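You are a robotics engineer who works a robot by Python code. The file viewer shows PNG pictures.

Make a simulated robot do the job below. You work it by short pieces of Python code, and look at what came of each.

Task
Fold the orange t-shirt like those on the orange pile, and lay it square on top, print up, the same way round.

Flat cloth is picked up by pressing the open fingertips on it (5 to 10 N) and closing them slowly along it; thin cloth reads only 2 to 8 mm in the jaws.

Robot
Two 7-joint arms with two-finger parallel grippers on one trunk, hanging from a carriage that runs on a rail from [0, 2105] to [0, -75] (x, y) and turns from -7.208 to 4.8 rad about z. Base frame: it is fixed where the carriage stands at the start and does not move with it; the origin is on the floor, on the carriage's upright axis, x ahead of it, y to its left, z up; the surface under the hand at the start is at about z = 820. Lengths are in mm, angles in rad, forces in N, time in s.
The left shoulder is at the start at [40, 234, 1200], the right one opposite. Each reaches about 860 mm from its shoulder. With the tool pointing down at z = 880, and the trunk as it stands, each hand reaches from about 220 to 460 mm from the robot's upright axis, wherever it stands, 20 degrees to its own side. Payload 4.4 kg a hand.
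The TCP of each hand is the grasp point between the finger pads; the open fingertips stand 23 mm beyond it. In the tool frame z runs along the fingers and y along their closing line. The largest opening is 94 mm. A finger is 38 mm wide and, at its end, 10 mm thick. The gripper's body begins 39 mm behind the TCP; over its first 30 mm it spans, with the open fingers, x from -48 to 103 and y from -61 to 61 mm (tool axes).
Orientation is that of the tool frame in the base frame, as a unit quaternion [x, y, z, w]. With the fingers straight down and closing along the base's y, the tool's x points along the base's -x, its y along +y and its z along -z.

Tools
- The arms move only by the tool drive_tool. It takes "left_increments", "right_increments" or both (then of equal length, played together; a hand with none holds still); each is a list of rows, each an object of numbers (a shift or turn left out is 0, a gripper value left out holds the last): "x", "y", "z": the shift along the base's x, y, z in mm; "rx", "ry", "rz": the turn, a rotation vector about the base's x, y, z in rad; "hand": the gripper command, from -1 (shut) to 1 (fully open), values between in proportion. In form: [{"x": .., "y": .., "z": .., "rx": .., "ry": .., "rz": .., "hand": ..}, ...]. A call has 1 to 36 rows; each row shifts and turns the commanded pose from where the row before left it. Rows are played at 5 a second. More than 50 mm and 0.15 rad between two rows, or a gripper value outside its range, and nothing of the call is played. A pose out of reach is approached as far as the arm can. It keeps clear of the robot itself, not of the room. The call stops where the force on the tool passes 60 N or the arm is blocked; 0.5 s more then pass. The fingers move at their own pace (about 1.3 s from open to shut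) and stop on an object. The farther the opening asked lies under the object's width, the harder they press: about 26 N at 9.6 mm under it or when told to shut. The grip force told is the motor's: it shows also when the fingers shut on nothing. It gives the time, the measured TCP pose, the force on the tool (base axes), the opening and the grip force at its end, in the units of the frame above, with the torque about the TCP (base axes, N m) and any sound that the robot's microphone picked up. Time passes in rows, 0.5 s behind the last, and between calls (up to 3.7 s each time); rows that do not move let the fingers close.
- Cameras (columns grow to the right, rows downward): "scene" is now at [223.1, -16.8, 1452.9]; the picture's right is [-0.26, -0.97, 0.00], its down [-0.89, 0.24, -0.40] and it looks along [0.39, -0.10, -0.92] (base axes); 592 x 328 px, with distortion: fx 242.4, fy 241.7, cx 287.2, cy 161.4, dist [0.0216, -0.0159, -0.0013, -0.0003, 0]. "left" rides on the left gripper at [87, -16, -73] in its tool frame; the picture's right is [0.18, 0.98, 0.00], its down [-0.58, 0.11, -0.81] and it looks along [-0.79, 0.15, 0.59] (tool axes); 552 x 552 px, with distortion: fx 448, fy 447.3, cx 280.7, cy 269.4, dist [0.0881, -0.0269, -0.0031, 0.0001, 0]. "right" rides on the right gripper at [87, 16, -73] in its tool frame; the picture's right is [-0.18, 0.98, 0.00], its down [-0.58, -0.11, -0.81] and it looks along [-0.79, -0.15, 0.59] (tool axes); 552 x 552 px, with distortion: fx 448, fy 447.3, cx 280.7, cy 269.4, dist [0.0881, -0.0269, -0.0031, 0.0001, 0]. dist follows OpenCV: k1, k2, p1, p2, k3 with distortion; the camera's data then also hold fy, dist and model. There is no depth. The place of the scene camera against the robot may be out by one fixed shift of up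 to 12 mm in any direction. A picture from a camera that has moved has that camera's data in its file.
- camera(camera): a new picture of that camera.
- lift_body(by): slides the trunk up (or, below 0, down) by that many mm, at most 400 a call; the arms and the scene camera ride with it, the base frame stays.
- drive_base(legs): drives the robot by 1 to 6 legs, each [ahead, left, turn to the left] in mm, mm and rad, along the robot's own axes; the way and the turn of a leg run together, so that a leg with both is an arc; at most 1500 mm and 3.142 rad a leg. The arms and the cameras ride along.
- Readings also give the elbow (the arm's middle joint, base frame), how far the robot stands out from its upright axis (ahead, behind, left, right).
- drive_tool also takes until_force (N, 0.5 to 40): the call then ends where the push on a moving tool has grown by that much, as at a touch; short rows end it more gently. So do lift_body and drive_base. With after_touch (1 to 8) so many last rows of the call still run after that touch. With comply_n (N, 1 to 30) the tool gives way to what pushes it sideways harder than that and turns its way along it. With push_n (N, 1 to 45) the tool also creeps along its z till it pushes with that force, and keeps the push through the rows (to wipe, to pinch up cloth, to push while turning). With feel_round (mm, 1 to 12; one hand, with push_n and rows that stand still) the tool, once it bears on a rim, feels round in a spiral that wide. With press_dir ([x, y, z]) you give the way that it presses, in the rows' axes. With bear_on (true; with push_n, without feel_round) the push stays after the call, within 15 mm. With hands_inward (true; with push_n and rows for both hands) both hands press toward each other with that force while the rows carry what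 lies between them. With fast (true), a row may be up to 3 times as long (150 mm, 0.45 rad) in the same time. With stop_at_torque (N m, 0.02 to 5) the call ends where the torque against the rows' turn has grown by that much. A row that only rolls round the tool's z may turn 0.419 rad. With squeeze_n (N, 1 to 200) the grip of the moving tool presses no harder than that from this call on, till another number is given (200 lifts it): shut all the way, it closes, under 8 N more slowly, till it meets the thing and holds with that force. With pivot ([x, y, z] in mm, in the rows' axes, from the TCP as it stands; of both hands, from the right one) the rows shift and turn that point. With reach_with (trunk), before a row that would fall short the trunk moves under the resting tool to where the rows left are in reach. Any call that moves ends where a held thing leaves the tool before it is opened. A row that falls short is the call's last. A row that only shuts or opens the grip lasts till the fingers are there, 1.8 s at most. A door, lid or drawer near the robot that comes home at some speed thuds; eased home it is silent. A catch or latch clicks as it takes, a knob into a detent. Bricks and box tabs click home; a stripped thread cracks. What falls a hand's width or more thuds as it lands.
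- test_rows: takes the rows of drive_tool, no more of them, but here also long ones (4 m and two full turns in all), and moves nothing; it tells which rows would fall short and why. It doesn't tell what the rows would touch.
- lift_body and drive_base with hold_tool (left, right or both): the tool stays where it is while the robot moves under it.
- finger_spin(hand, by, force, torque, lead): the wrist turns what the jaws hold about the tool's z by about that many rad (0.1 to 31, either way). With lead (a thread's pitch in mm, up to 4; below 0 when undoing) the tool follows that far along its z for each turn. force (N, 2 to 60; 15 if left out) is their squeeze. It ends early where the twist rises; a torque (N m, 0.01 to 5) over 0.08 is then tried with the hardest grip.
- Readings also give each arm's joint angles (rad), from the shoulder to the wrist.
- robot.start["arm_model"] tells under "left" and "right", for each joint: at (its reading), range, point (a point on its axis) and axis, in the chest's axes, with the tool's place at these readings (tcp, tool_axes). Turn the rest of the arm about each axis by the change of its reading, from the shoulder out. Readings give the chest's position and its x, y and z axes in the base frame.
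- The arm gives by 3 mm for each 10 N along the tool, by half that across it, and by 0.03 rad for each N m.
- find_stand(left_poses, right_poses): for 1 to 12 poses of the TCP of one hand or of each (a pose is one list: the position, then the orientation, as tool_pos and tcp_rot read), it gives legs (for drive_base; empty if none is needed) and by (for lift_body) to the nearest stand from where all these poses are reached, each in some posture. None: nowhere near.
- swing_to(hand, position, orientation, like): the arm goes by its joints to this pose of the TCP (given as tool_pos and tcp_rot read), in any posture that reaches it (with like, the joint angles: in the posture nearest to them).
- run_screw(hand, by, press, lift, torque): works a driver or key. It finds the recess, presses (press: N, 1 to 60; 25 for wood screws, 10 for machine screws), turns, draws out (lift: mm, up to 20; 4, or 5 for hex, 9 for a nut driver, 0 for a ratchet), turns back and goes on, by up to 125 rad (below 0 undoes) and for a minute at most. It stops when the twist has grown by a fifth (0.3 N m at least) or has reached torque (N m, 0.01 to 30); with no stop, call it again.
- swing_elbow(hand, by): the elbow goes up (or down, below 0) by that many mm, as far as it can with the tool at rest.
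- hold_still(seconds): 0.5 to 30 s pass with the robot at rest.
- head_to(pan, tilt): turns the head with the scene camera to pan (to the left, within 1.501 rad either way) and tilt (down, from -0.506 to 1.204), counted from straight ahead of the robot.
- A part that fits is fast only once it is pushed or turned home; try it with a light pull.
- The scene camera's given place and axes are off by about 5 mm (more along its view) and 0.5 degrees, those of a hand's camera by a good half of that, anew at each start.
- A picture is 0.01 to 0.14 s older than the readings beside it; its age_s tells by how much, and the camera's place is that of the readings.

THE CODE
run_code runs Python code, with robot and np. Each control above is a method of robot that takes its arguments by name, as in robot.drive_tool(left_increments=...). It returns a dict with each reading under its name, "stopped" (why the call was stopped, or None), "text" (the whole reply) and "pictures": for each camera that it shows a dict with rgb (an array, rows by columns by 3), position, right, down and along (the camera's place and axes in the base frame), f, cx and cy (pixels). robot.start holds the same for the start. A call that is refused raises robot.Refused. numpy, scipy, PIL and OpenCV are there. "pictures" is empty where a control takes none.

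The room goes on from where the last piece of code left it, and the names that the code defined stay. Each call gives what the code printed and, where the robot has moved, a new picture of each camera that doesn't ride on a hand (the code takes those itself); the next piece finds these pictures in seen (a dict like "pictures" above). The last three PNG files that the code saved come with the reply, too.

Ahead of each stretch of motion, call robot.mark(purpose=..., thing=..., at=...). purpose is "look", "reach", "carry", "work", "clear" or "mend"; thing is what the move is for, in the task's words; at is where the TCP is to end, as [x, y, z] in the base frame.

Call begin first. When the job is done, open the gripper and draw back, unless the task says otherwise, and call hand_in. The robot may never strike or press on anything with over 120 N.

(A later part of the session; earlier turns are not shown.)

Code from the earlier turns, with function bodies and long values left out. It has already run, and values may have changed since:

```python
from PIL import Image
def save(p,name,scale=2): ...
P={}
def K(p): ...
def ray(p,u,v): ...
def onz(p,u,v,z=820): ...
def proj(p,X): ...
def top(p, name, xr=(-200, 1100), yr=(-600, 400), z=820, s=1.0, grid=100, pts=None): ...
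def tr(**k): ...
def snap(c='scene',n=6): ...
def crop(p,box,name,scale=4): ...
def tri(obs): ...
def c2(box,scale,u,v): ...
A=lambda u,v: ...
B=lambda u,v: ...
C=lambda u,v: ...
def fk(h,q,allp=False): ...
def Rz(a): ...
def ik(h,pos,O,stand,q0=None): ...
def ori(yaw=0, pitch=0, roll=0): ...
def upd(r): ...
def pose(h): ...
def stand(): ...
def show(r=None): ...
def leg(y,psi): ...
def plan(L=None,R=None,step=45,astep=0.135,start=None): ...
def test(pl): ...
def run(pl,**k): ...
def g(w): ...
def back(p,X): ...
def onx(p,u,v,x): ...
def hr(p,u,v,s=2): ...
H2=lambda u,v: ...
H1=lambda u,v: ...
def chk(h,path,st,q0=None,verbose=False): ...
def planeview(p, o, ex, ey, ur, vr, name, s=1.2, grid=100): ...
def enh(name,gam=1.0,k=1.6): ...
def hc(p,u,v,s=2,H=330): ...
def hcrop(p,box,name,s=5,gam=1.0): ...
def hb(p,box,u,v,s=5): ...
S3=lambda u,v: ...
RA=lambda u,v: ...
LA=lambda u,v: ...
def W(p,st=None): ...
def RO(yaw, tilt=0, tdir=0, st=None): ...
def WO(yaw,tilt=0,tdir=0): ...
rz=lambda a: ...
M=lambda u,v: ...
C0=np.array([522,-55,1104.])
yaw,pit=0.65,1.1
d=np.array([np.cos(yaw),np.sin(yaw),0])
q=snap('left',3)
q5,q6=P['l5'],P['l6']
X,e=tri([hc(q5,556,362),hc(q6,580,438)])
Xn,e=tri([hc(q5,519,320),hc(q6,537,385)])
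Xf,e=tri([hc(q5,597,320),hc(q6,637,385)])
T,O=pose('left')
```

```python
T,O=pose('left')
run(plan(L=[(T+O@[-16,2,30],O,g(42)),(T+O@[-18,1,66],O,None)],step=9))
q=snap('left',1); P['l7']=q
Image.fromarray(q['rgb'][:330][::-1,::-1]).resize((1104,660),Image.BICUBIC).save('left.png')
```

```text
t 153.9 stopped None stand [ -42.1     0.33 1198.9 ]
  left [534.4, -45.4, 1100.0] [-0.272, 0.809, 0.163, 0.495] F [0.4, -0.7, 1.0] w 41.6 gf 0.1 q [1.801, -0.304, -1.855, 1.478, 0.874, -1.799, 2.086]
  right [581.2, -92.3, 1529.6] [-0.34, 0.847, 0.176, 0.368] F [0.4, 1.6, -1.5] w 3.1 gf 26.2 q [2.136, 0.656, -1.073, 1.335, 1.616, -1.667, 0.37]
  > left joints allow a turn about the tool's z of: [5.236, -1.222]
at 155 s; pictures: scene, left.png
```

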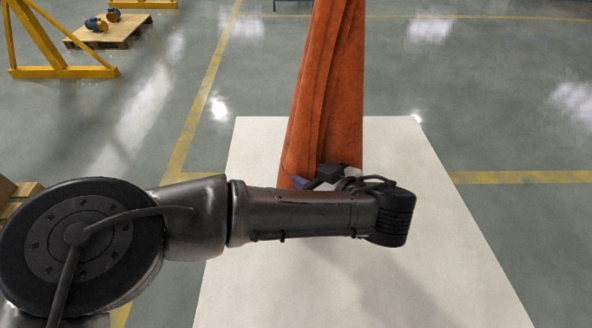

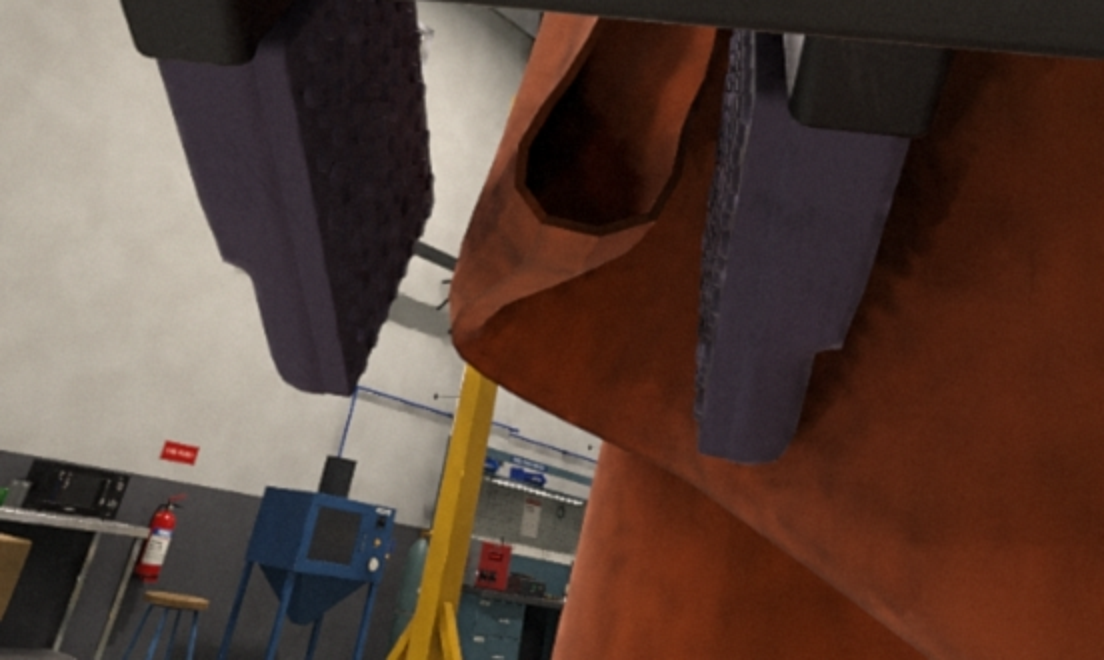

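```python
q=P['l7']; T,O=pose('left')
for z in (1092,1096): print(O.T@(onz(*hc(q,600,230),z)-T))
d0=np.linalg.norm(X-P['l6']['position']); dist=d0*np.hypot(637-537,0)/np.hypot(672-525,0)
print(d0,dist,O.T@(q['position']+dist*ray(*hc(q,600,230))-T))
```

```text
[ 8.9  -9.21  0.3 ]
[ 0.18 -8.35  8.5 ]
167.94934302863427 114.2512537609757 [ 4.33 -8.76  4.6 ]
at 155 s; pictures: none, as the robot has not moved
```

```python
def rowv(d,**k): return dict(x=float(d[0]),y=float(d[1]),z=float(d[2]),**k)
run({'left_increments':[rowv(O@[-5,0,5]),rowv(O@[0,-3,1],hand=g(28)),rowv(O@[0,-3,0],hand=g(14)),{'hand':-1}]})
q=snap('left',1)
Image.fromarray(q['rgb'][:330][::-1,::-1]).resize((1104,660),Image.BICUBIC).save('left.png')
```

```text
t 160.9 stopped None stand [ -42.1     0.33 1198.9 ]
  left [543.8, -45.6, 1102.0] [-0.272, 0.809, 0.163, 0.495] F [0.6, 0.2, 0.7] w 3.4 gf 6.8 q [1.798, -0.309, -1.855, 1.443, 0.867, -1.78, 2.059]
  right [581.1, -92.4, 1529.7] [-0.34, 0.847, 0.176, 0.368] F [0.4, 1.6, -1.3] w 3.1 gf 26.3 q [2.136, 0.656, -1.073, 1.335, 1.616, -1.667, 0.37]
  > left joints allow a turn about the tool's z of: [5.061, -1.222]
at 161 s; pictures: scene, left.png
```

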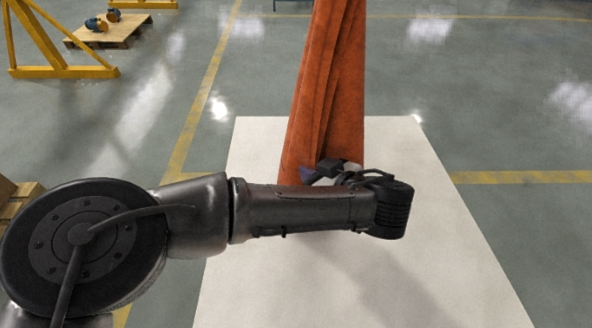

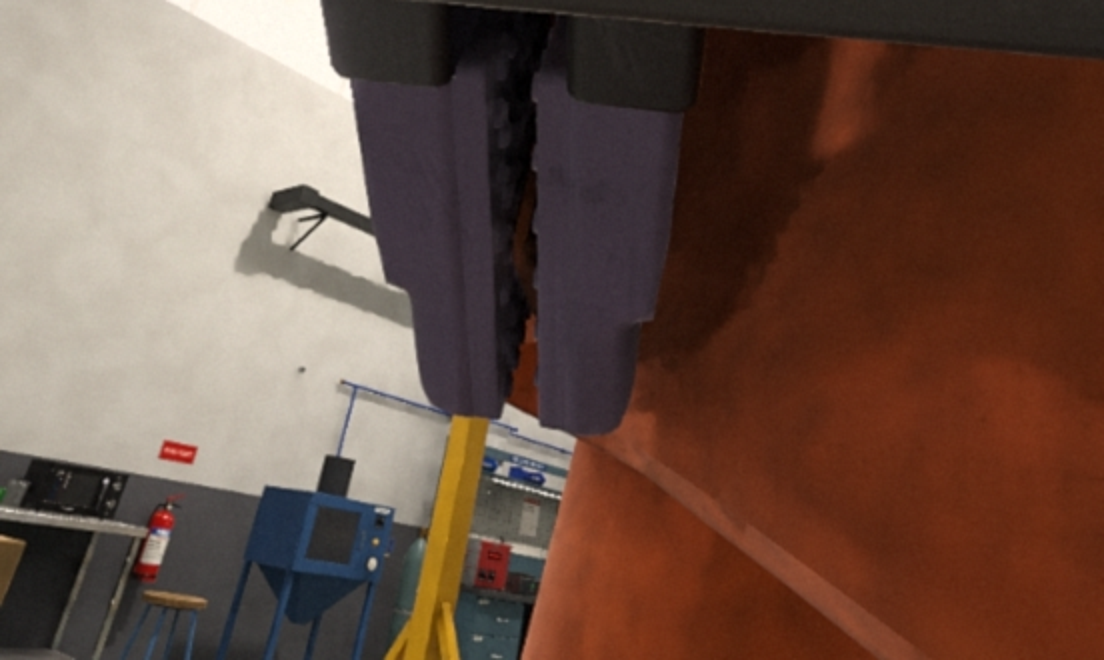

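```python
T,O=pose('left')
r=run(plan(L=[(T+np.array([-25,8,8]),O,-1,3)]),squeeze_n=200)
q=snap('left',1)
Image.fromarray(q['rgb'][:330][::-1,::-1]).resize((1104,660),Image.BICUBIC).save('left.png')
```

```text
t 162.0 stopped None stand [ -42.2     0.33 1198.9 ]
  left [518.8, -37.8, 1109.8] [-0.272, 0.81, 0.162, 0.494] F [0.1, 0.0, -0.8] w 3.4 gf 7.0 q [1.815, -0.267, -1.829, 1.56, 0.88, -1.843, 2.103]
  right [581.1, -92.4, 1529.7] [-0.34, 0.847, 0.176, 0.368] F [0.3, 1.5, -1.3] w 3.1 gf 26.3 q [2.136, 0.656, -1.073, 1.335, 1.616, -1.667, 0.37]
  > left joints allow a turn about the tool's z of: [5.236, -1.047]
at 163 s; pictures: scene, left.png
```

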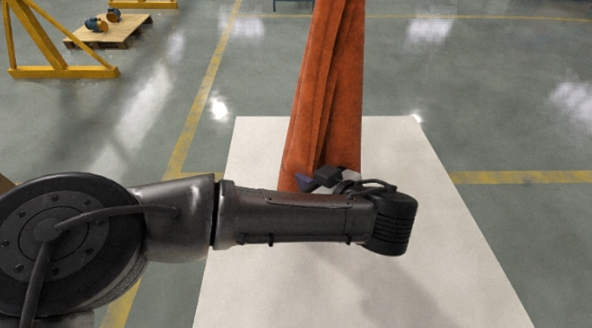

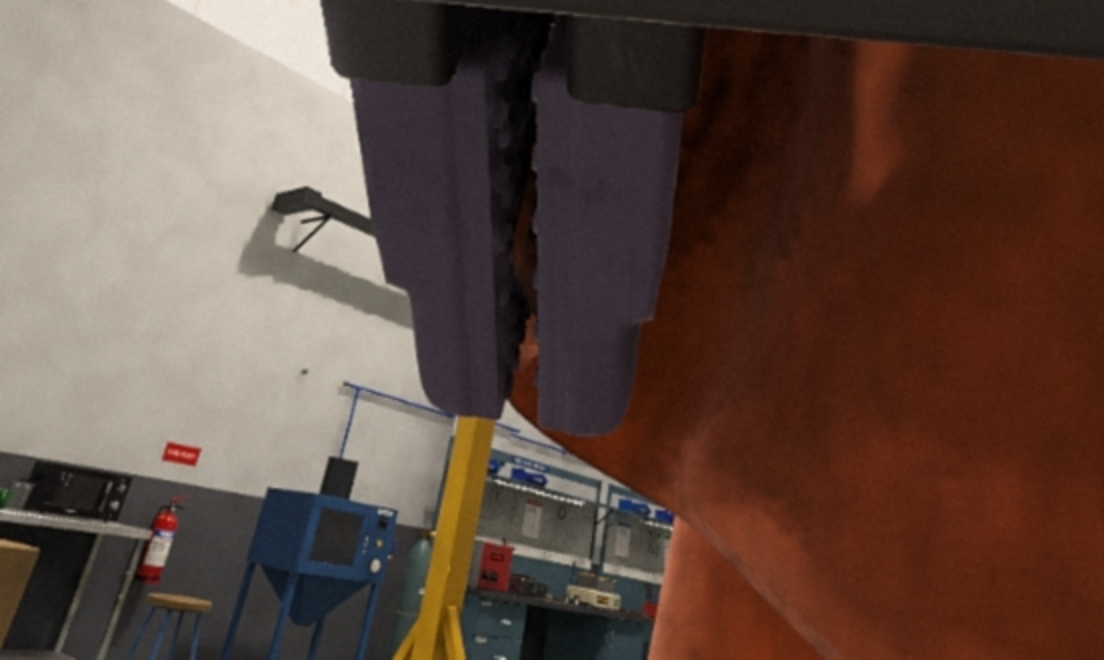

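```python
robot.mark(purpose="work",thing="orange t-shirt",at=W([535,215,1530]).round().tolist())
TR,OR=pose('right')
L=[([470,25,1160],ori(0.1,1.05),-1),([440,170,1280],ori(-0.5,0.9),-1),(W([535,215,1530]),RO(-1.4,0.85,-0.5),-1)]
R=[(None,OR@rz(0.4),-1),(None,OR@rz(0.9),-1),(W([535,-225,1530]),OR@rz(1.5),-1)]
pl=plan(L=L,R=R,step=28,astep=0.11)
if test(pl):
    run(pl)
    upd(robot.head_to(pan=0,tilt=0.5))
    p=snap(n=1); save(p,'scene.png',2)
```

```text
23 rows: every row is in reach
t 168.6 stopped None stand [ -42.2     0.33 1198.8 ]
  left [439.4, 332.0, 1529.1] [0.466, 0.781, 0.148, 0.388] F [2.5, -2.6, 1.1] w 3.4 gf 6.8 q [2.375, 0.689, -1.503, 1.354, 1.855, -1.419, -0.592]
  right [579.1, -84.6, 1529.9] [0.33, 0.851, 0.381, 0.147] F [-2.0, 3.9, -1.0] w 2.9 gf 25.9 q [2.143, 0.648, -1.089, 1.335, 1.625, -1.653, 1.885]
  > left joints allow a turn about the tool's z of: [2.443, -3.665]
  > right joints allow a turn about the tool's z of: [1.047, -4.887]
at 171 s; pictures: scene, scene.png
```

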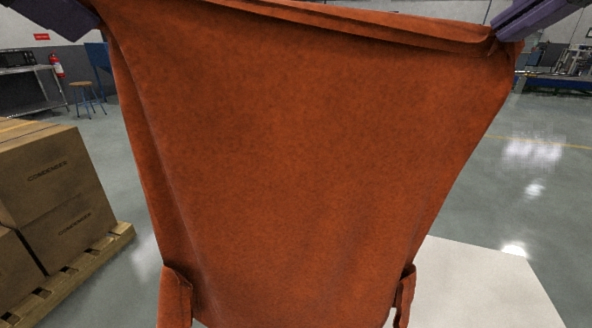

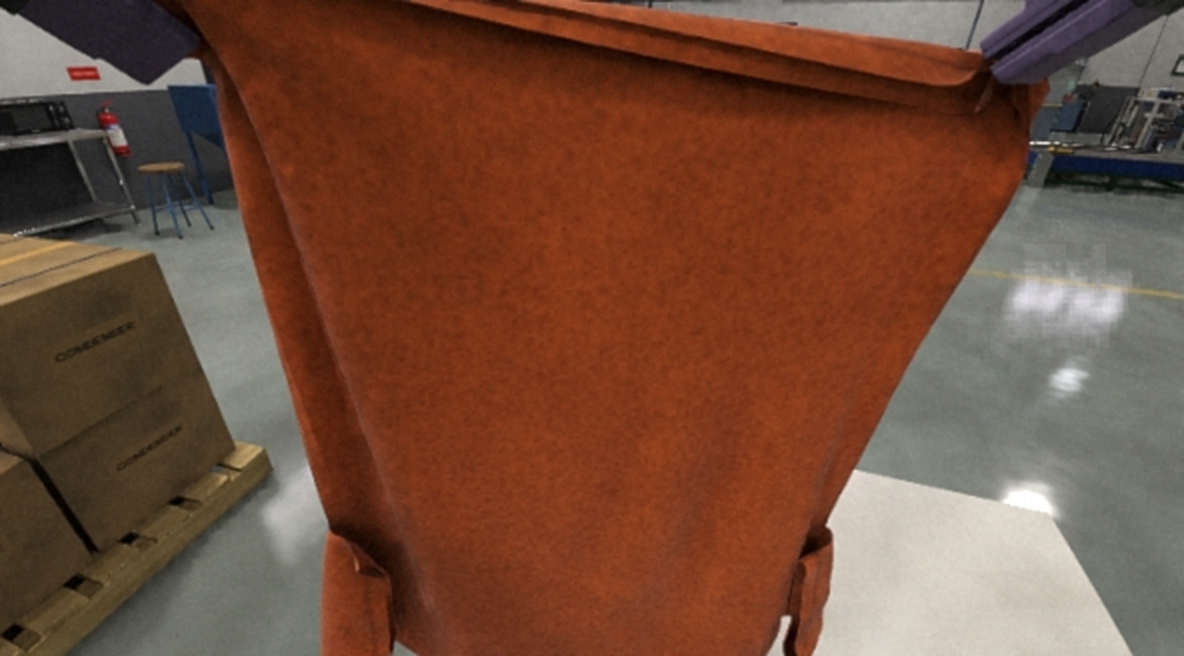

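```python
st1=(560,-1.15,1199); st2=(-62,-1.15,1199)
def rel(p,st): return (Rz(-st[1])@(np.array(p,float)-[0,st[0],0])).round()
print(rel([688,270,1530],st1),rel([252,270,1530],st1))
Lw=[([688,290,1530],WO(-2.9,0.85,-1.1)),([688,360,1100],WO(-3.1,0.1,-1.1))]
Rw=[([252,290,1530],WO(-2.2,0.8,-0.7)),([252,360,1100],WO(-1.8,0.1,-0.7))]
chk('left',Lw,st1,verbose=True); chk('right',Rw,st1,verbose=True)
Lw2=[([688,-262,1100],WO(-3.1,0.1,-1.1)),([688,-490,868],WO(-3.1,0.0))]
Rw2=[([252,-262,1100],WO(-1.8,0.1,-0.7)),([252,-490,868],WO(-2.2,0.0))]
chk('left',Lw2,st2,verbose=True); chk('right',Rw2,st2,verbose=True)
p=snap(n=2); 
o=W([560,0,0]); planeview(p,o,Rz(stand()[1])@[0,-1,0],[0,0,1],(-400,400),(800,1600),'a.png',s=1)
```

```text
[ 546.  510. 1530.] [ 368.  112. 1530.]
    left [ 688  290 1530] [ 2.49  0.95 -1.65  1.07  1.58 -1.57 -1.65] 0 0.0
    left [ 688  360 1100] [ 2.09  1.4  -2.    1.67  1.63 -1.55 -1.69] 0 0.0
    right [ 252  290 1530] [ 2.41  0.03 -1.15  1.41  1.65 -1.69  2.59] 0 0.0
    right [ 252  360 1100] [ 1.84 -0.12 -1.57  1.95  1.7  -1.45  2.72] 0 0.0
    left [ 688 -262 1100] [ 2.01  1.41 -1.9   1.67  1.62 -1.57 -1.69] 0 0.0
    left [ 688 -490  868] [ 1.37  0.58 -1.8   0.57  1.77 -1.25 -1.98] 0 0.0
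    right [ 252 -262 1100] [ 1.78 -0.12 -1.53  1.95  1.67 -1.51  2.73] 0 0.0
    right [ 252 -490  868] [ 1.41  0.11 -1.84  1.46  1.44 -1.27  2.45] 0 0.0
at 174 s; pictures: a.png
```

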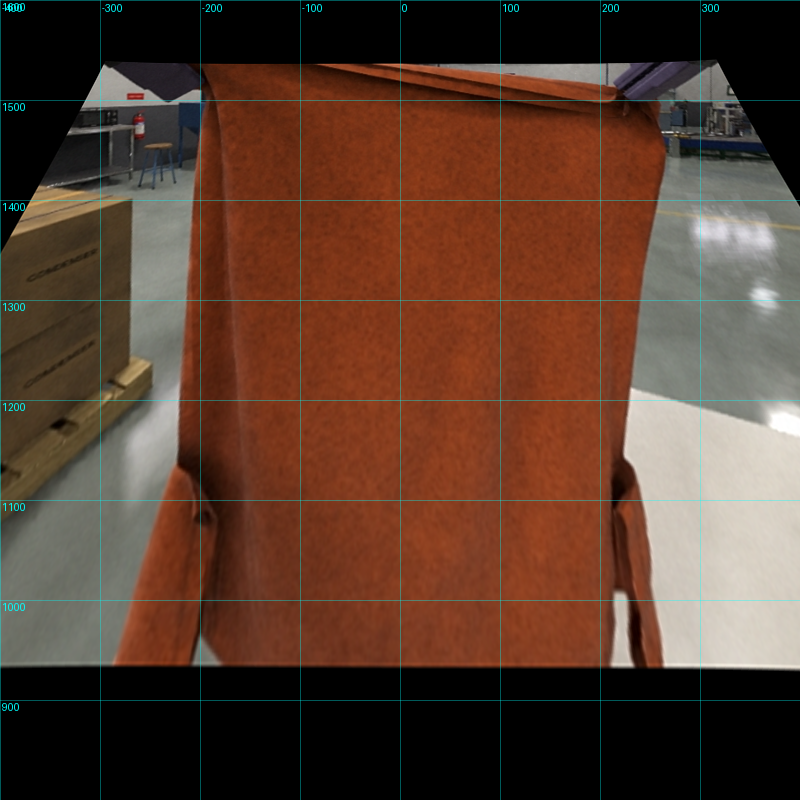

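```python
print('pallet corner',onz(p,133,238,0).round(),onz(p,20,326,0).round())
dpsi=stand()[1]-st1[1]
Lr=Rz(dpsi)@WO(-2.9,0.85,-1.1); Rr=Rz(dpsi)@WO(-2.2,0.8,-0.7)
pl=plan(L=[(W([590,370,1540]),RO(-1.55,0.85,-0.25),-1),(W([560,500,1540]),Lr,-1)],R=[(W([470,-50,1540]),RO(-1.1,0.82,0.48),-1),(W([385,100,1540]),Rr,-1)],step=28)
if test(pl):
    robot.mark(purpose="work",thing="orange t-shirt",at=[688,360,1100])
    r=run(pl)
    if not r['stopped']:
        upd(robot.drive_base(legs=[leg(565,-1.13)])); show()
```

```text
pallet corner [1231. 1704.    0.] [ 483. 1756.    0.]
14 rows: every row is in reach
t 177.6 stopped None stand [ -42.2     0.32 1198.7 ]
  left [370.8, 610.4, 1540.2] [0.596, 0.689, 0.365, 0.19] F [2.3, -1.0, 1.6] w 3.4 gf 6.0 q [2.449, 0.841, -1.642, 0.935, 1.576, -1.546, -1.676]
  right [333.4, 175.3, 1540.5] [0.328, 0.86, 0.355, 0.165] F [-0.3, 2.6, -0.3] w 2.9 gf 26.1 q [2.374, 0.056, -1.141, 1.347, 1.609, -1.698, 2.498]
  > left joints allow a turn about the tool's z of: [1.222, -4.538]
  > right joints allow a turn about the tool's z of: [0.524, -1.571]
t 182.0 stopped None stand [ 565.5    -1.12 1198.7 ]
  left [694.1, 282.4, 1540.0] [0.903, 0.126, 0.15, 0.383] F [-0.5, -1.3, 0.9] w 3.4 gf 6.8 q [2.449, 0.841, -1.642, 0.935, 1.574, -1.548, -1.674]
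  right [257.9, 263.3, 1540.1] [0.814, 0.43, 0.158, 0.357] F [1.9, 1.3, -1.4] w 2.9 gf 25.8 q [2.374, 0.058, -1.14, 1.351, 1.611, -1.698, 2.498]
  > cut short: leg 1
at 182 s; pictures: scene
```

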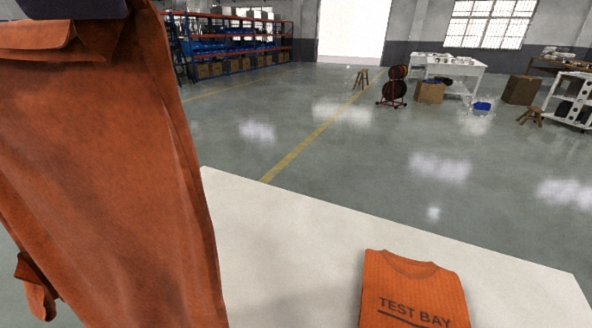

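```python
pl=plan(L=[([688,335,1500],WO(-2.95,0.75,-1.1),-1),([688,345,1100],WO(-3.1,0.1,-1.1),-1)],R=[([254,335,1500],WO(-2.15,0.75,-0.7),-1),([254,345,1110],WO(-1.9,0.1,-0.7),-1)],step=32)
if test(pl):
    run(pl)
    upd(robot.head_to(pan=0.45,tilt=1.15))
    p=snap(n=1); save(p,'scene.png',2)
```

```text
16 rows: right hand would fall short: row 1, 2, 3, 4, 5, 6, 7, 8, 9, 10, 11, 12, 13, 14, 15, 16 (row 1: the arm would meet the robot's body; short by 26.0 mm and 0.017 rad; another posture of the arm reaches the last pose; with reach_with the robot looks for a place from which the rows are in reach)
at 186 s; pictures: scene
```

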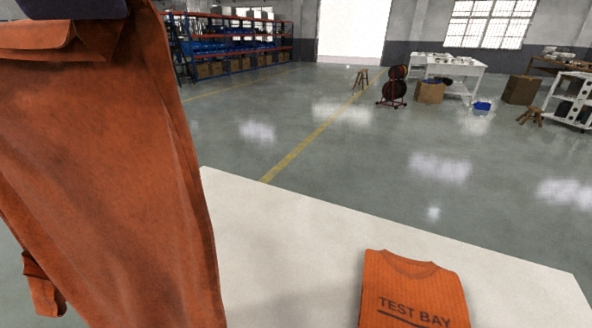

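```python
upd(robot.drive_base(legs=[leg(620,stand()[1])])); show()
TL,_=pose('left');TR,_=pose('right')
pl=plan(L=[([690,TL[1]-5,1380],WO(-2.95,0.6,-1.1),-1),([688,350,1100],WO(-3.1,0.1,-1.1),-1)],R=[([256,TR[1],1385],WO(-2.15,0.6,-0.7),-1),([254,350,1110],WO(-1.9,0.1,-0.7),-1)],step=32)
if test(pl):
    run(pl)
    upd(robot.head_to(pan=0.45,tilt=1.15))
    p=snap(n=1); save(p,'scene.png',2)
```

```text
t 187.4 stopped None stand [ 620.6    -1.11 1198.7 ]
  left [694.4, 338.0, 1540.3] [0.903, 0.126, 0.15, 0.383] F [-0.4, -1.4, 1.4] w 3.4 gf 6.3 q [2.449, 0.841, -1.642, 0.935, 1.574, -1.548, -1.674]
  right [258.2, 318.8, 1540.2] [0.814, 0.43, 0.158, 0.358] F [2.5, -0.1, -0.8] w 2.9 gf 26.0 q [2.374, 0.056, -1.14, 1.351, 1.611, -1.698, 2.498]
15 rows: right hand would fall short: row 1, 2, 3, 4, 5, 6, 7, 8, 9, 10, 11, 12, 13, 14, 15 (row 1: the arm would meet the robot's body; short by 24.0 mm and 0.035 rad; another posture of the arm reaches the last pose; with reach_with the robot looks for a place from which the rows are in reach)
at 188 s; pictures: scene
```

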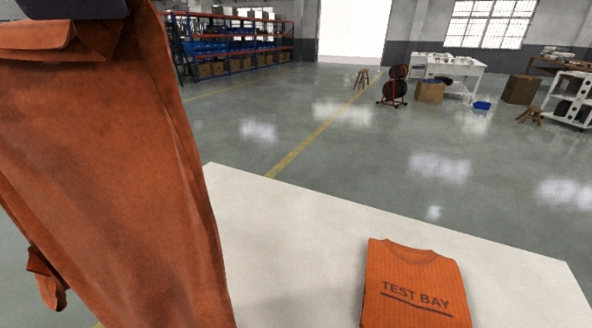

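```python
upd(robot.head_to(pan=0.45,tilt=1.18))
ok=test(pl)
for dy in (-40,-70):
    pl2=plan(L=[([692,TL[1]+dy,1520],WO(-2.9,0.7,-1.1),-1),([690,TL[1]+dy,1330],WO(-2.95,0.4,-1.1),-1),([688,350,1100],WO(-3.1,0.1,-1.1),-1)],R=[([258,TR[1]+dy,1520],WO(-2.2,0.6,-0.7),-1),([256,TR[1]+dy,1335],WO(-2.15,0.3,-0.7),-1),([254,350,1110],WO(-1.9,0.1,-0.7),-1)],step=32)
    print(dy,end=' '); test(pl2)
```

```text
15 rows: every row is in reach
-40 16 rows: every row is in reach
-70 17 rows: every row is in reach
at 195 s; pictures: scene
```

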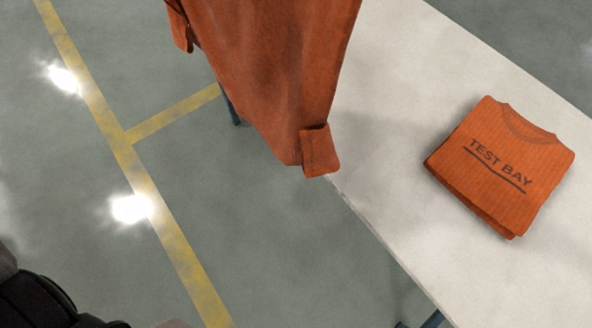

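```python
P['pile3']=snap(n=5); crop(P['pile3'],(410,80,590,250),'a.png',5)
r=run(pl)
if not r['stopped']:
    robot.mark(purpose="work",thing="orange t-shirt",at=[688,-490,868])
    upd(robot.drive_base(legs=[leg(330,stand()[1])])); show()
    p=snap(n=1); save(p,'scene.png',2)
```

```text
t 198.7 stopped None stand [ 621.     -1.11 1198.3 ]
  left [688.4, 351.1, 1099.5] [0.998, 0.02, 0.022, 0.047] F [0.1, -0.3, 0.1] w 3.4 gf 6.8 q [1.92, 1.162, -1.883, 1.482, 1.674, -1.494, -1.686]
  right [253.8, 350.8, 1109.0] [0.812, 0.582, 0.014, 0.049] F [1.5, 0.5, 0.0] w 2.9 gf 25.8 q [1.737, 0.037, -1.51, 1.913, 1.649, -1.564, 2.663]
  > left joints allow a turn about the tool's z of: [1.222, -4.712]
  > right joints allow a turn about the tool's z of: [0.349, -5.585]
t 201.4 stopped None stand [ 327.1    -1.11 1198.3 ]
  left [689.5, 58.1, 1100.1] [0.998, 0.02, 0.022, 0.047] F [-0.4, -0.9, 0.0] w 3.4 gf 6.6 q [1.92, 1.162, -1.883, 1.482, 1.674, -1.494, -1.686]
  right [254.9, 57.3, 1109.5] [0.812, 0.582, 0.015, 0.049] F [2.3, -0.4, -0.4] w 2.9 gf 26.4 q [1.737, 0.037, -1.51, 1.913, 1.649, -1.564, 2.665]
at 202 s; pictures: scene, a.png, scene.png
```

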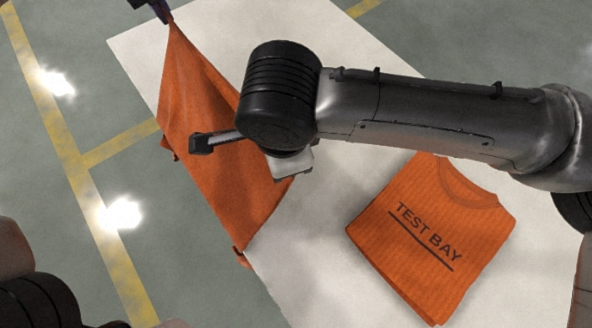

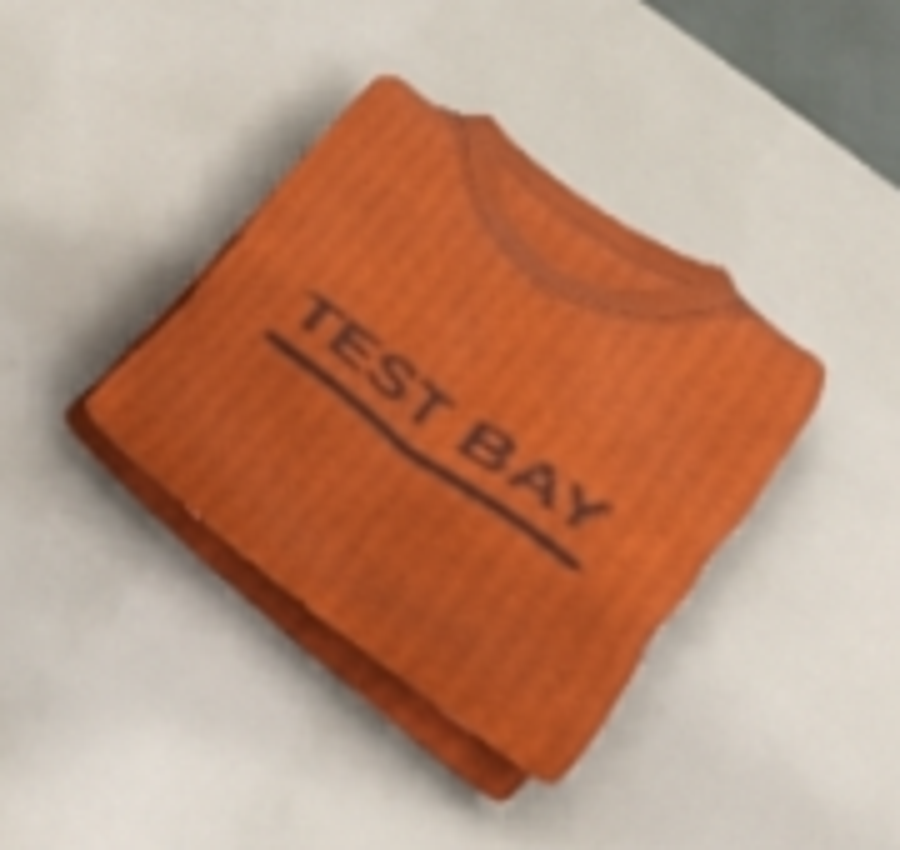

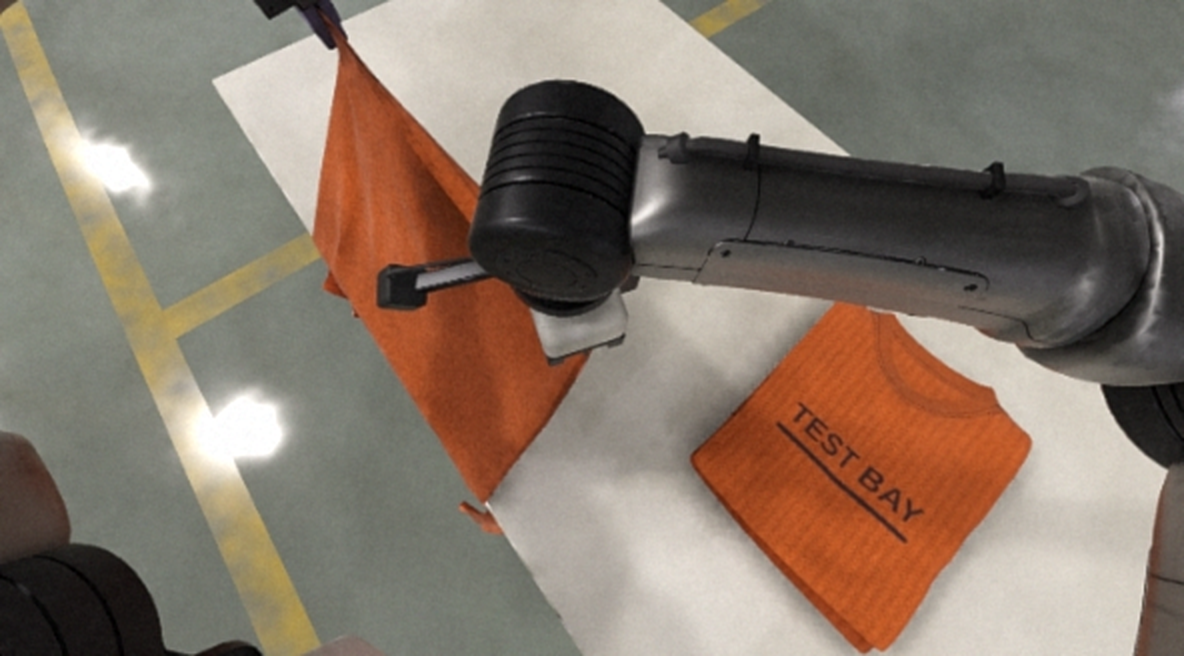

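```python
upd(robot.drive_base(legs=[leg(-55,stand()[1])])); show()
upd(robot.head_to(pan=1.05,tilt=1.2))
p=snap(n=2); save(p,'scene.png',2)
top(p,'top.png',xr=(50,900),yr=(-560,240),z=825,s=1.1)
```

```text
t 209.2 stopped None stand [ -57.5    -1.11 1198.3 ]
  left [689.9, -325.4, 1100.1] [0.998, 0.021, 0.022, 0.047] F [-1.3, -0.1, -0.7] w 3.4 gf 6.5 q [1.92, 1.162, -1.883, 1.482, 1.676, -1.494, -1.686]
  right [255.4, -327.0, 1109.5] [0.811, 0.583, 0.014, 0.049] F [2.2, 0.1, 0.5] w 2.9 gf 25.4 q [1.738, 0.037, -1.51, 1.913, 1.649, -1.564, 2.665]
at 211 s; pictures: scene, scene.png, top.png
```

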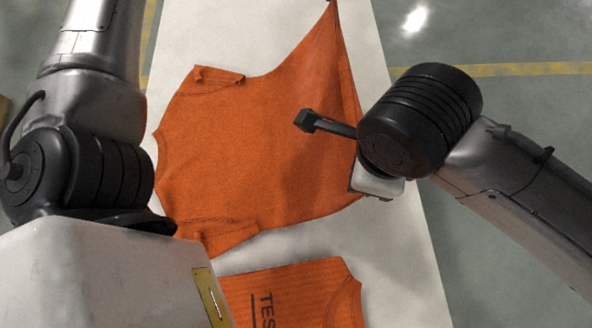

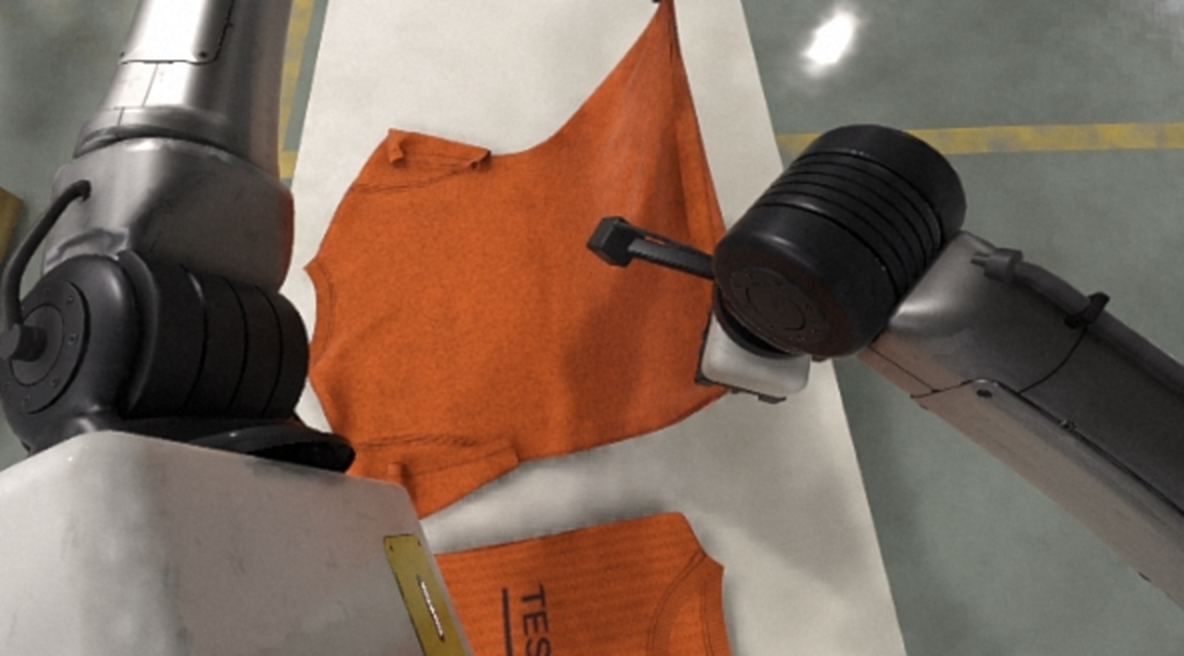

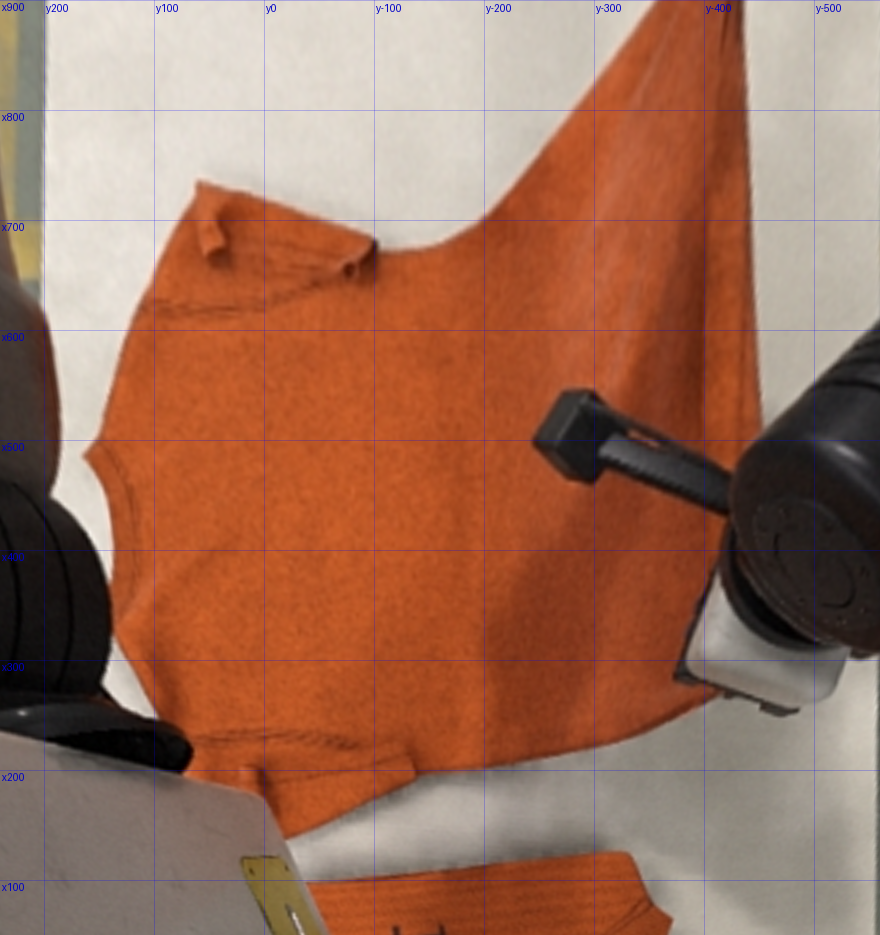

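```python
pl=plan(L=[([691,-405,1000],WO(-3.05,0.05,-1.1),-1),([692,-468,872],WO(-3.05,0.0),-1)],R=[([255,-425,1000],WO(-2.1,0.05,-0.7),-1),([256,-500,872],WO(-2.45,0.0),-1)],step=25)
if test(pl):
    run(pl)
    upd(robot.head_to(pan=0.7,tilt=1.2))
    p=snap(n=2); 
    top(p,'top.png',xr=(50,900),yr=(-560,240),z=825,s=1.1)
    a=snap('left',1); b=snap('right',1)
    Image.fromarray(np.hstack([a['rgb'][::-1,::-1],b['rgb'][::-1,::-1]])).save('hands.png')
```

```text
12 rows: every row is in reach
t 214.0 stopped None stand [ -57.3    -1.11 1198.3 ]
  left [692.7, -467.2, 872.0] [0.999, 0.045, 0.001, 0.001] F [-1.2, 0.8, -0.5] w 3.4 gf 5.7 q [1.396, 0.579, -1.843, 0.616, 1.791, -1.239, -1.92]
  right [256.9, -498.9, 871.8] [0.941, 0.34, 0.0, 0.001] F [2.1, 0.1, 0.5] w 2.9 gf 25.8 q [1.375, 0.161, -1.772, 1.456, 1.396, -1.321, 2.674]
  > left joints allow a turn about the tool's z of: [1.047, -4.887]
  > right joints allow a turn about the tool's z of: [0.349, -5.585]
at 215 s; pictures: scene, top.png, hands.png
```

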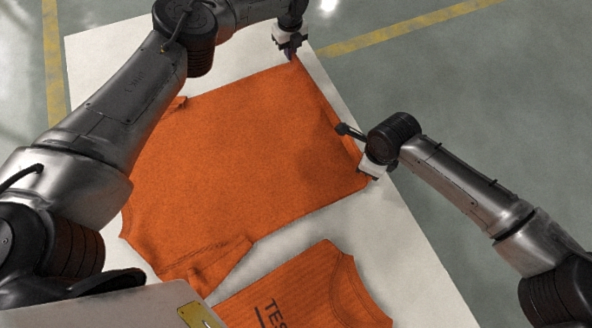

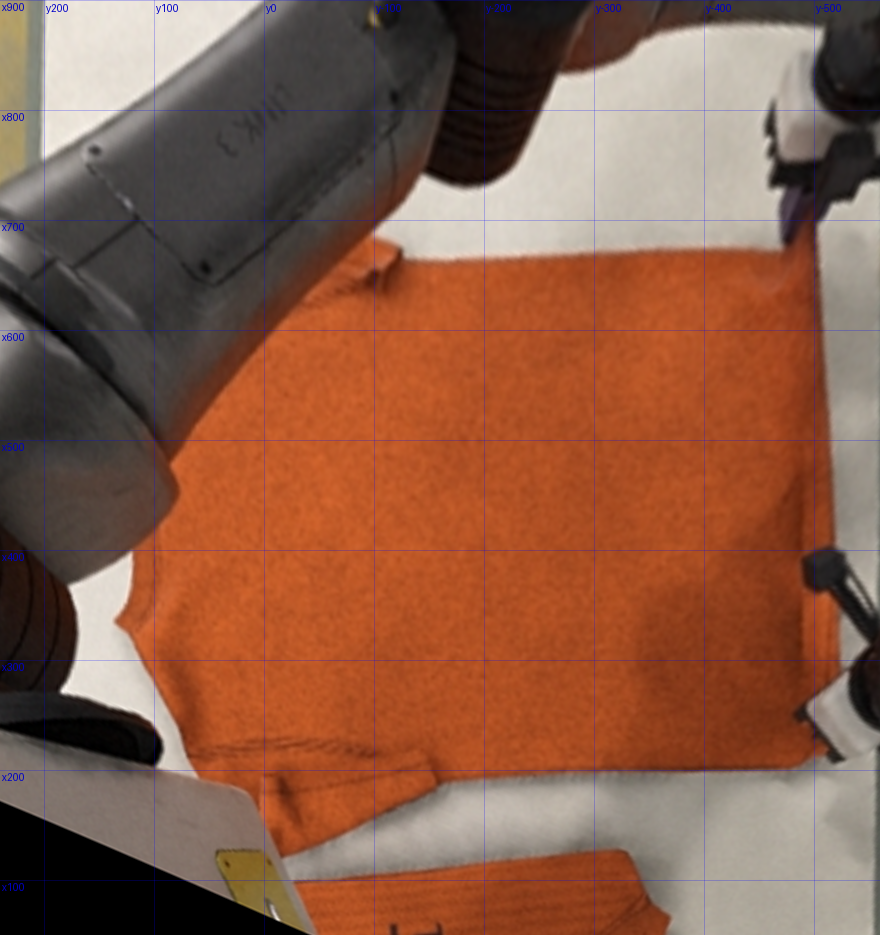

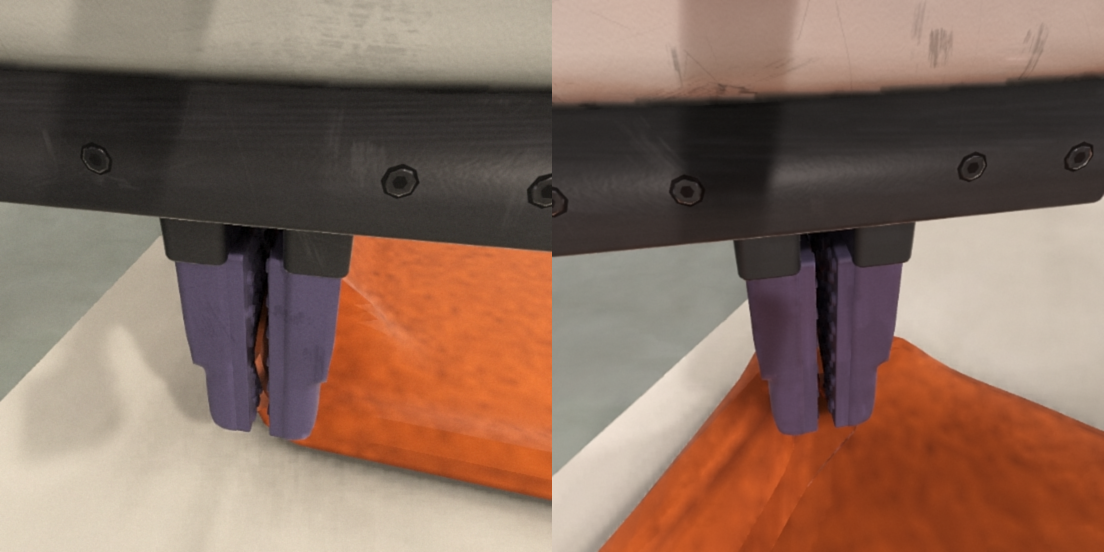

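```python
run(plan(L=[([690,-470,866],None,-1),([686,-474,852],None,-1)],R=[([228,-522,868],None,-1),([212,-530,853],None,-1)],step=12))
robot.mark(purpose="clear",thing="orange t-shirt",at=[690,-500,960])
run(plan(L=[(None,None,g(30),2),([690,-490,880],None,g(45)),([660,-470,1000],WO(-2.6),g(45))],R=[(None,None,g(30),2),([204,-538,885],None,g(45)),([180,-560,1000],WO(-1.9),g(45))],step=35))
p=snap(n=3); top(p,'top.png',xr=(50,900),yr=(-560,240),z=825,s=1.1)
```

```text
t 217.1 stopped None stand [ -57.6    -1.11 1198.4 ]
  left [684.7, -475.2, 852.2] [0.999, 0.045, 0.0, 0.001] F [-5.3, 0.0, -0.4] w 3.4 gf 6.3 q [1.354, 0.531, -1.826, 0.543, 1.792, -1.223, -1.943]
  right [214.3, -530.2, 854.6] [0.94, 0.34, 0.002, 0.002] F [6.9, 0.3, 2.1] w 2.9 gf 25.9 q [1.349, 0.278, -1.777, 1.504, 1.365, -1.29, 2.613]
  > left joints allow a turn about the tool's z of: [1.047, -4.887]
  > right joints allow a turn about the tool's z of: [0.349, -5.585]
t 220.3 stopped None stand [ -57.4    -1.11 1199.  ]
  left [661.7, -468.1, 1000.3] [0.963, 0.269, 0.0, -0.001] F [-0.1, -0.5, 0.2] w 45.4 gf 0.1 q [1.642, 0.719, -1.861, 0.983, 1.752, -1.401, -1.244]
  right [177.5, -560.0, 998.7] [0.814, 0.581, 0.0, -0.002] F [-0.3, -0.5, 0.1] w 44.9 gf 0.0 q [1.564, 0.421, -1.669, 1.658, 1.559, -1.473, 2.028]
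  > left joints allow a turn about the tool's z of: [1.745, -4.363]
  > right joints allow a turn about the tool's z of: [0.873, -4.887]
at 220 s; pictures: scene, top.png
```

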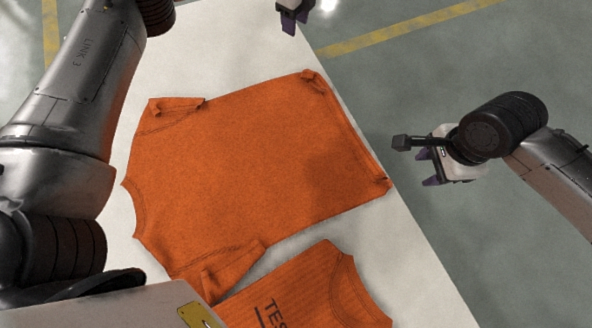

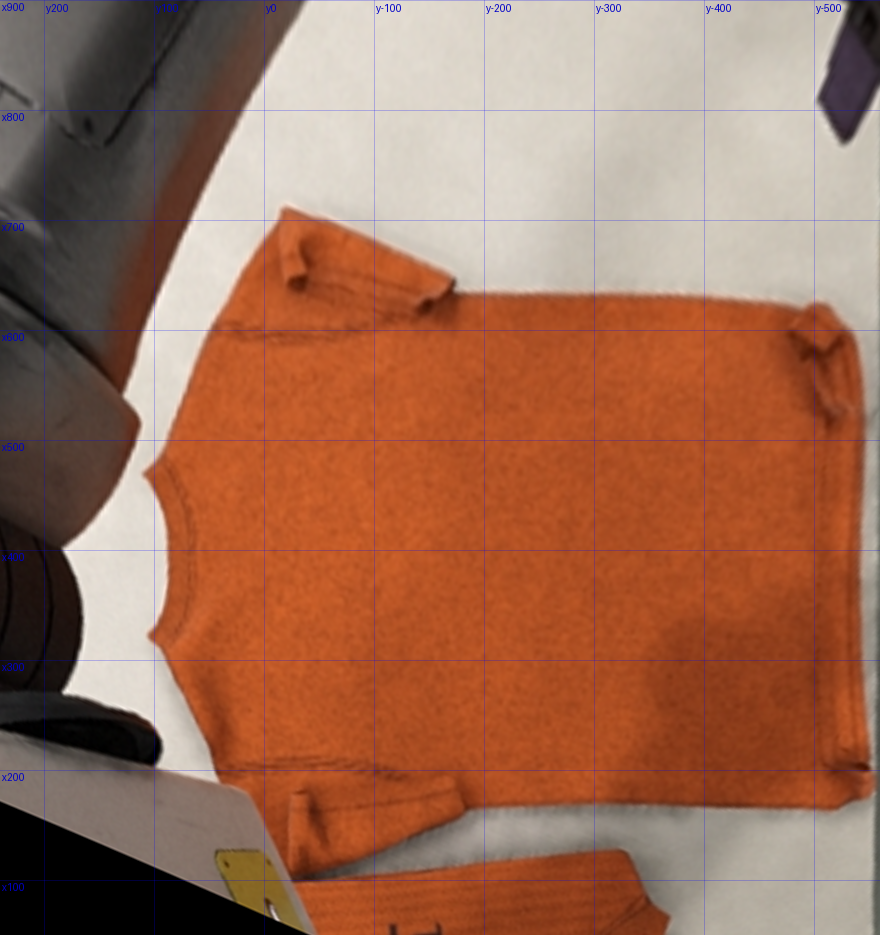

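```python
robot.mark(purpose="reach",thing="far sleeve and hem corner of the orange t-shirt",at=[645,-30,850])
upd(robot.drive_base(legs=[leg(-57,-0.3)])); show()
upd(robot.head_to(pan=0.0,tilt=1.2))
p=snap(n=6); P['k1']=p
top(p,'top.png',xr=(50,780),yr=(-580,160),z=825,s=1.5,grid=50); enh('top.png',k=0.8)
```

```text
t 222.7 stopped None stand [ -57.     -0.29 1199.1 ]
  left [752.2, 145.2, 1000.4] [0.778, 0.629, -0.001, 0.0] F [-0.4, 0.1, -0.6] w 45.4 gf 0.1 q [1.641, 0.716, -1.859, 0.979, 1.754, -1.403, -1.25]
  right [488.4, -270.5, 998.1] [0.517, 0.856, -0.002, -0.001] F [-1.0, -0.3, 0.0] w 44.9 gf 0.0 q [1.564, 0.419, -1.67, 1.656, 1.559, -1.475, 2.032]
at 224 s; pictures: scene, top.png
```

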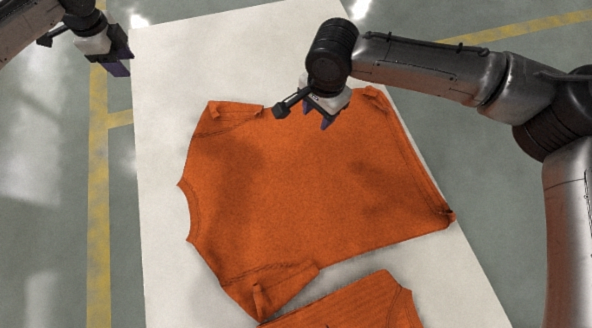

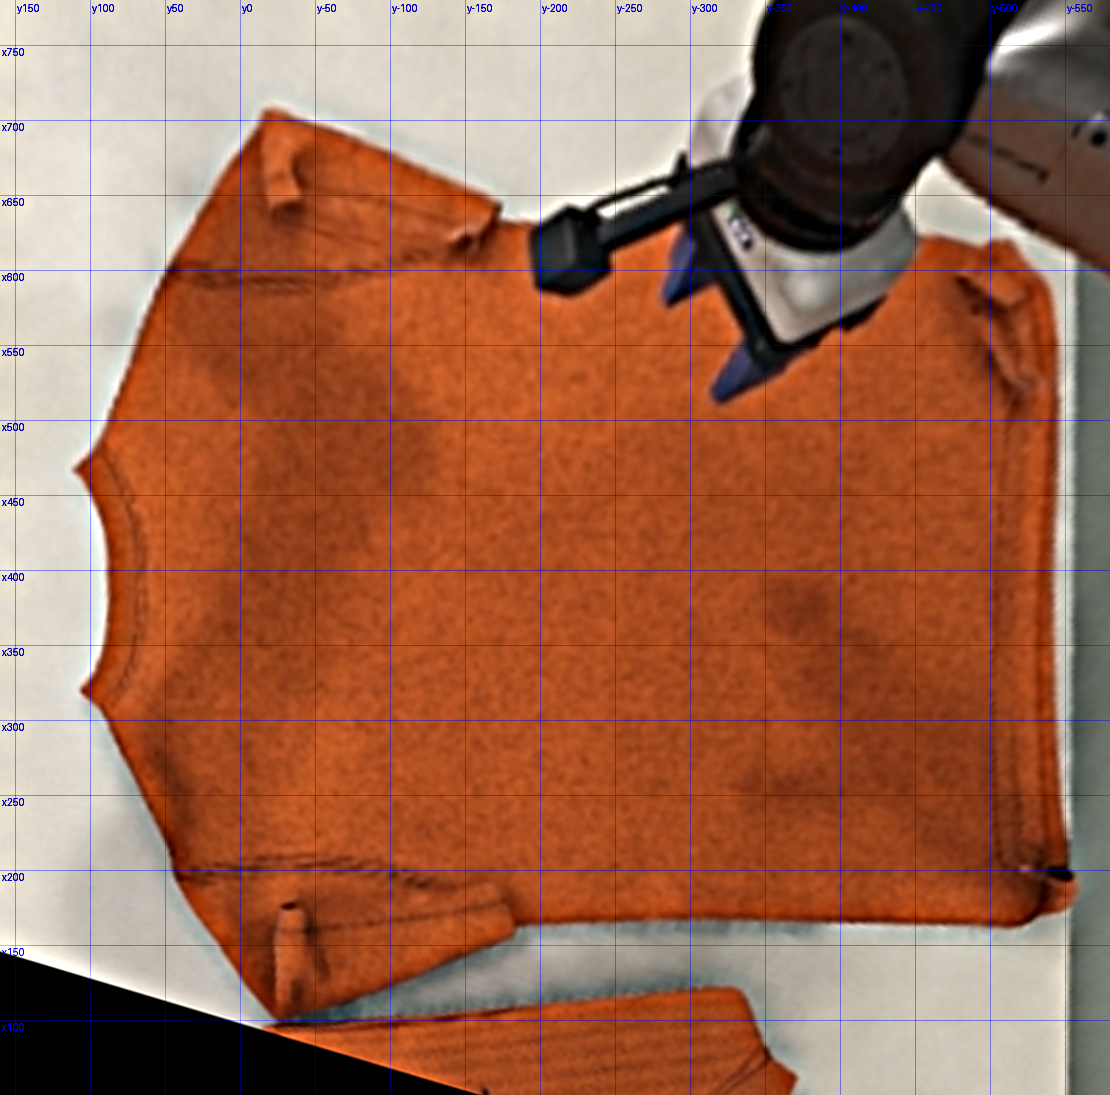

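```python
pl=plan(L=[([640,40,960],ori(-0.8,0),g(45)),([600,-28,905],ori(0,0),g(45))],R=[([500,-420,970],ori(-0.5,0),g(55)),([535,-500,910],ori(0,0),g(55))])
if test(pl):
    run(pl)
    a=snap('left',3); b=snap('right',3); P['ld']=a;P['rd']=b
    Image.fromarray(a['rgb'][:330][::-1,::-1]).resize((1104,660),Image.BICUBIC).save('left.png')
    Image.fromarray(b['rgb'][:330][::-1,::-1]).resize((1104,660),Image.BICUBIC).save('right.png')
```

```text
14 rows: every row is in reach
t 227.5 stopped None stand [ -57.5    -0.29 1197.9 ]
  left [599.9, -27.8, 905.3] [0.002, 1.0, 0.003, 0.001] F [-0.8, 0.5, 0.0] w 45.4 gf 0.0 q [1.583, 0.614, -1.965, 1.562, 1.581, -1.187, 1.234]
  right [535.2, -499.6, 910.1] [0.002, 1.0, 0.0, -0.002] F [0.1, 1.5, 1.7] w 54.8 gf 0.0 q [1.431, 0.604, -1.696, 1.196, 1.538, -1.34, 0.311]
  > left joints allow a turn about the tool's z of: [4.189, -1.745]
  > right joints allow a turn about the tool's z of: [2.618, -3.316]
at 228 s; pictures: scene, left.png, right.png
```

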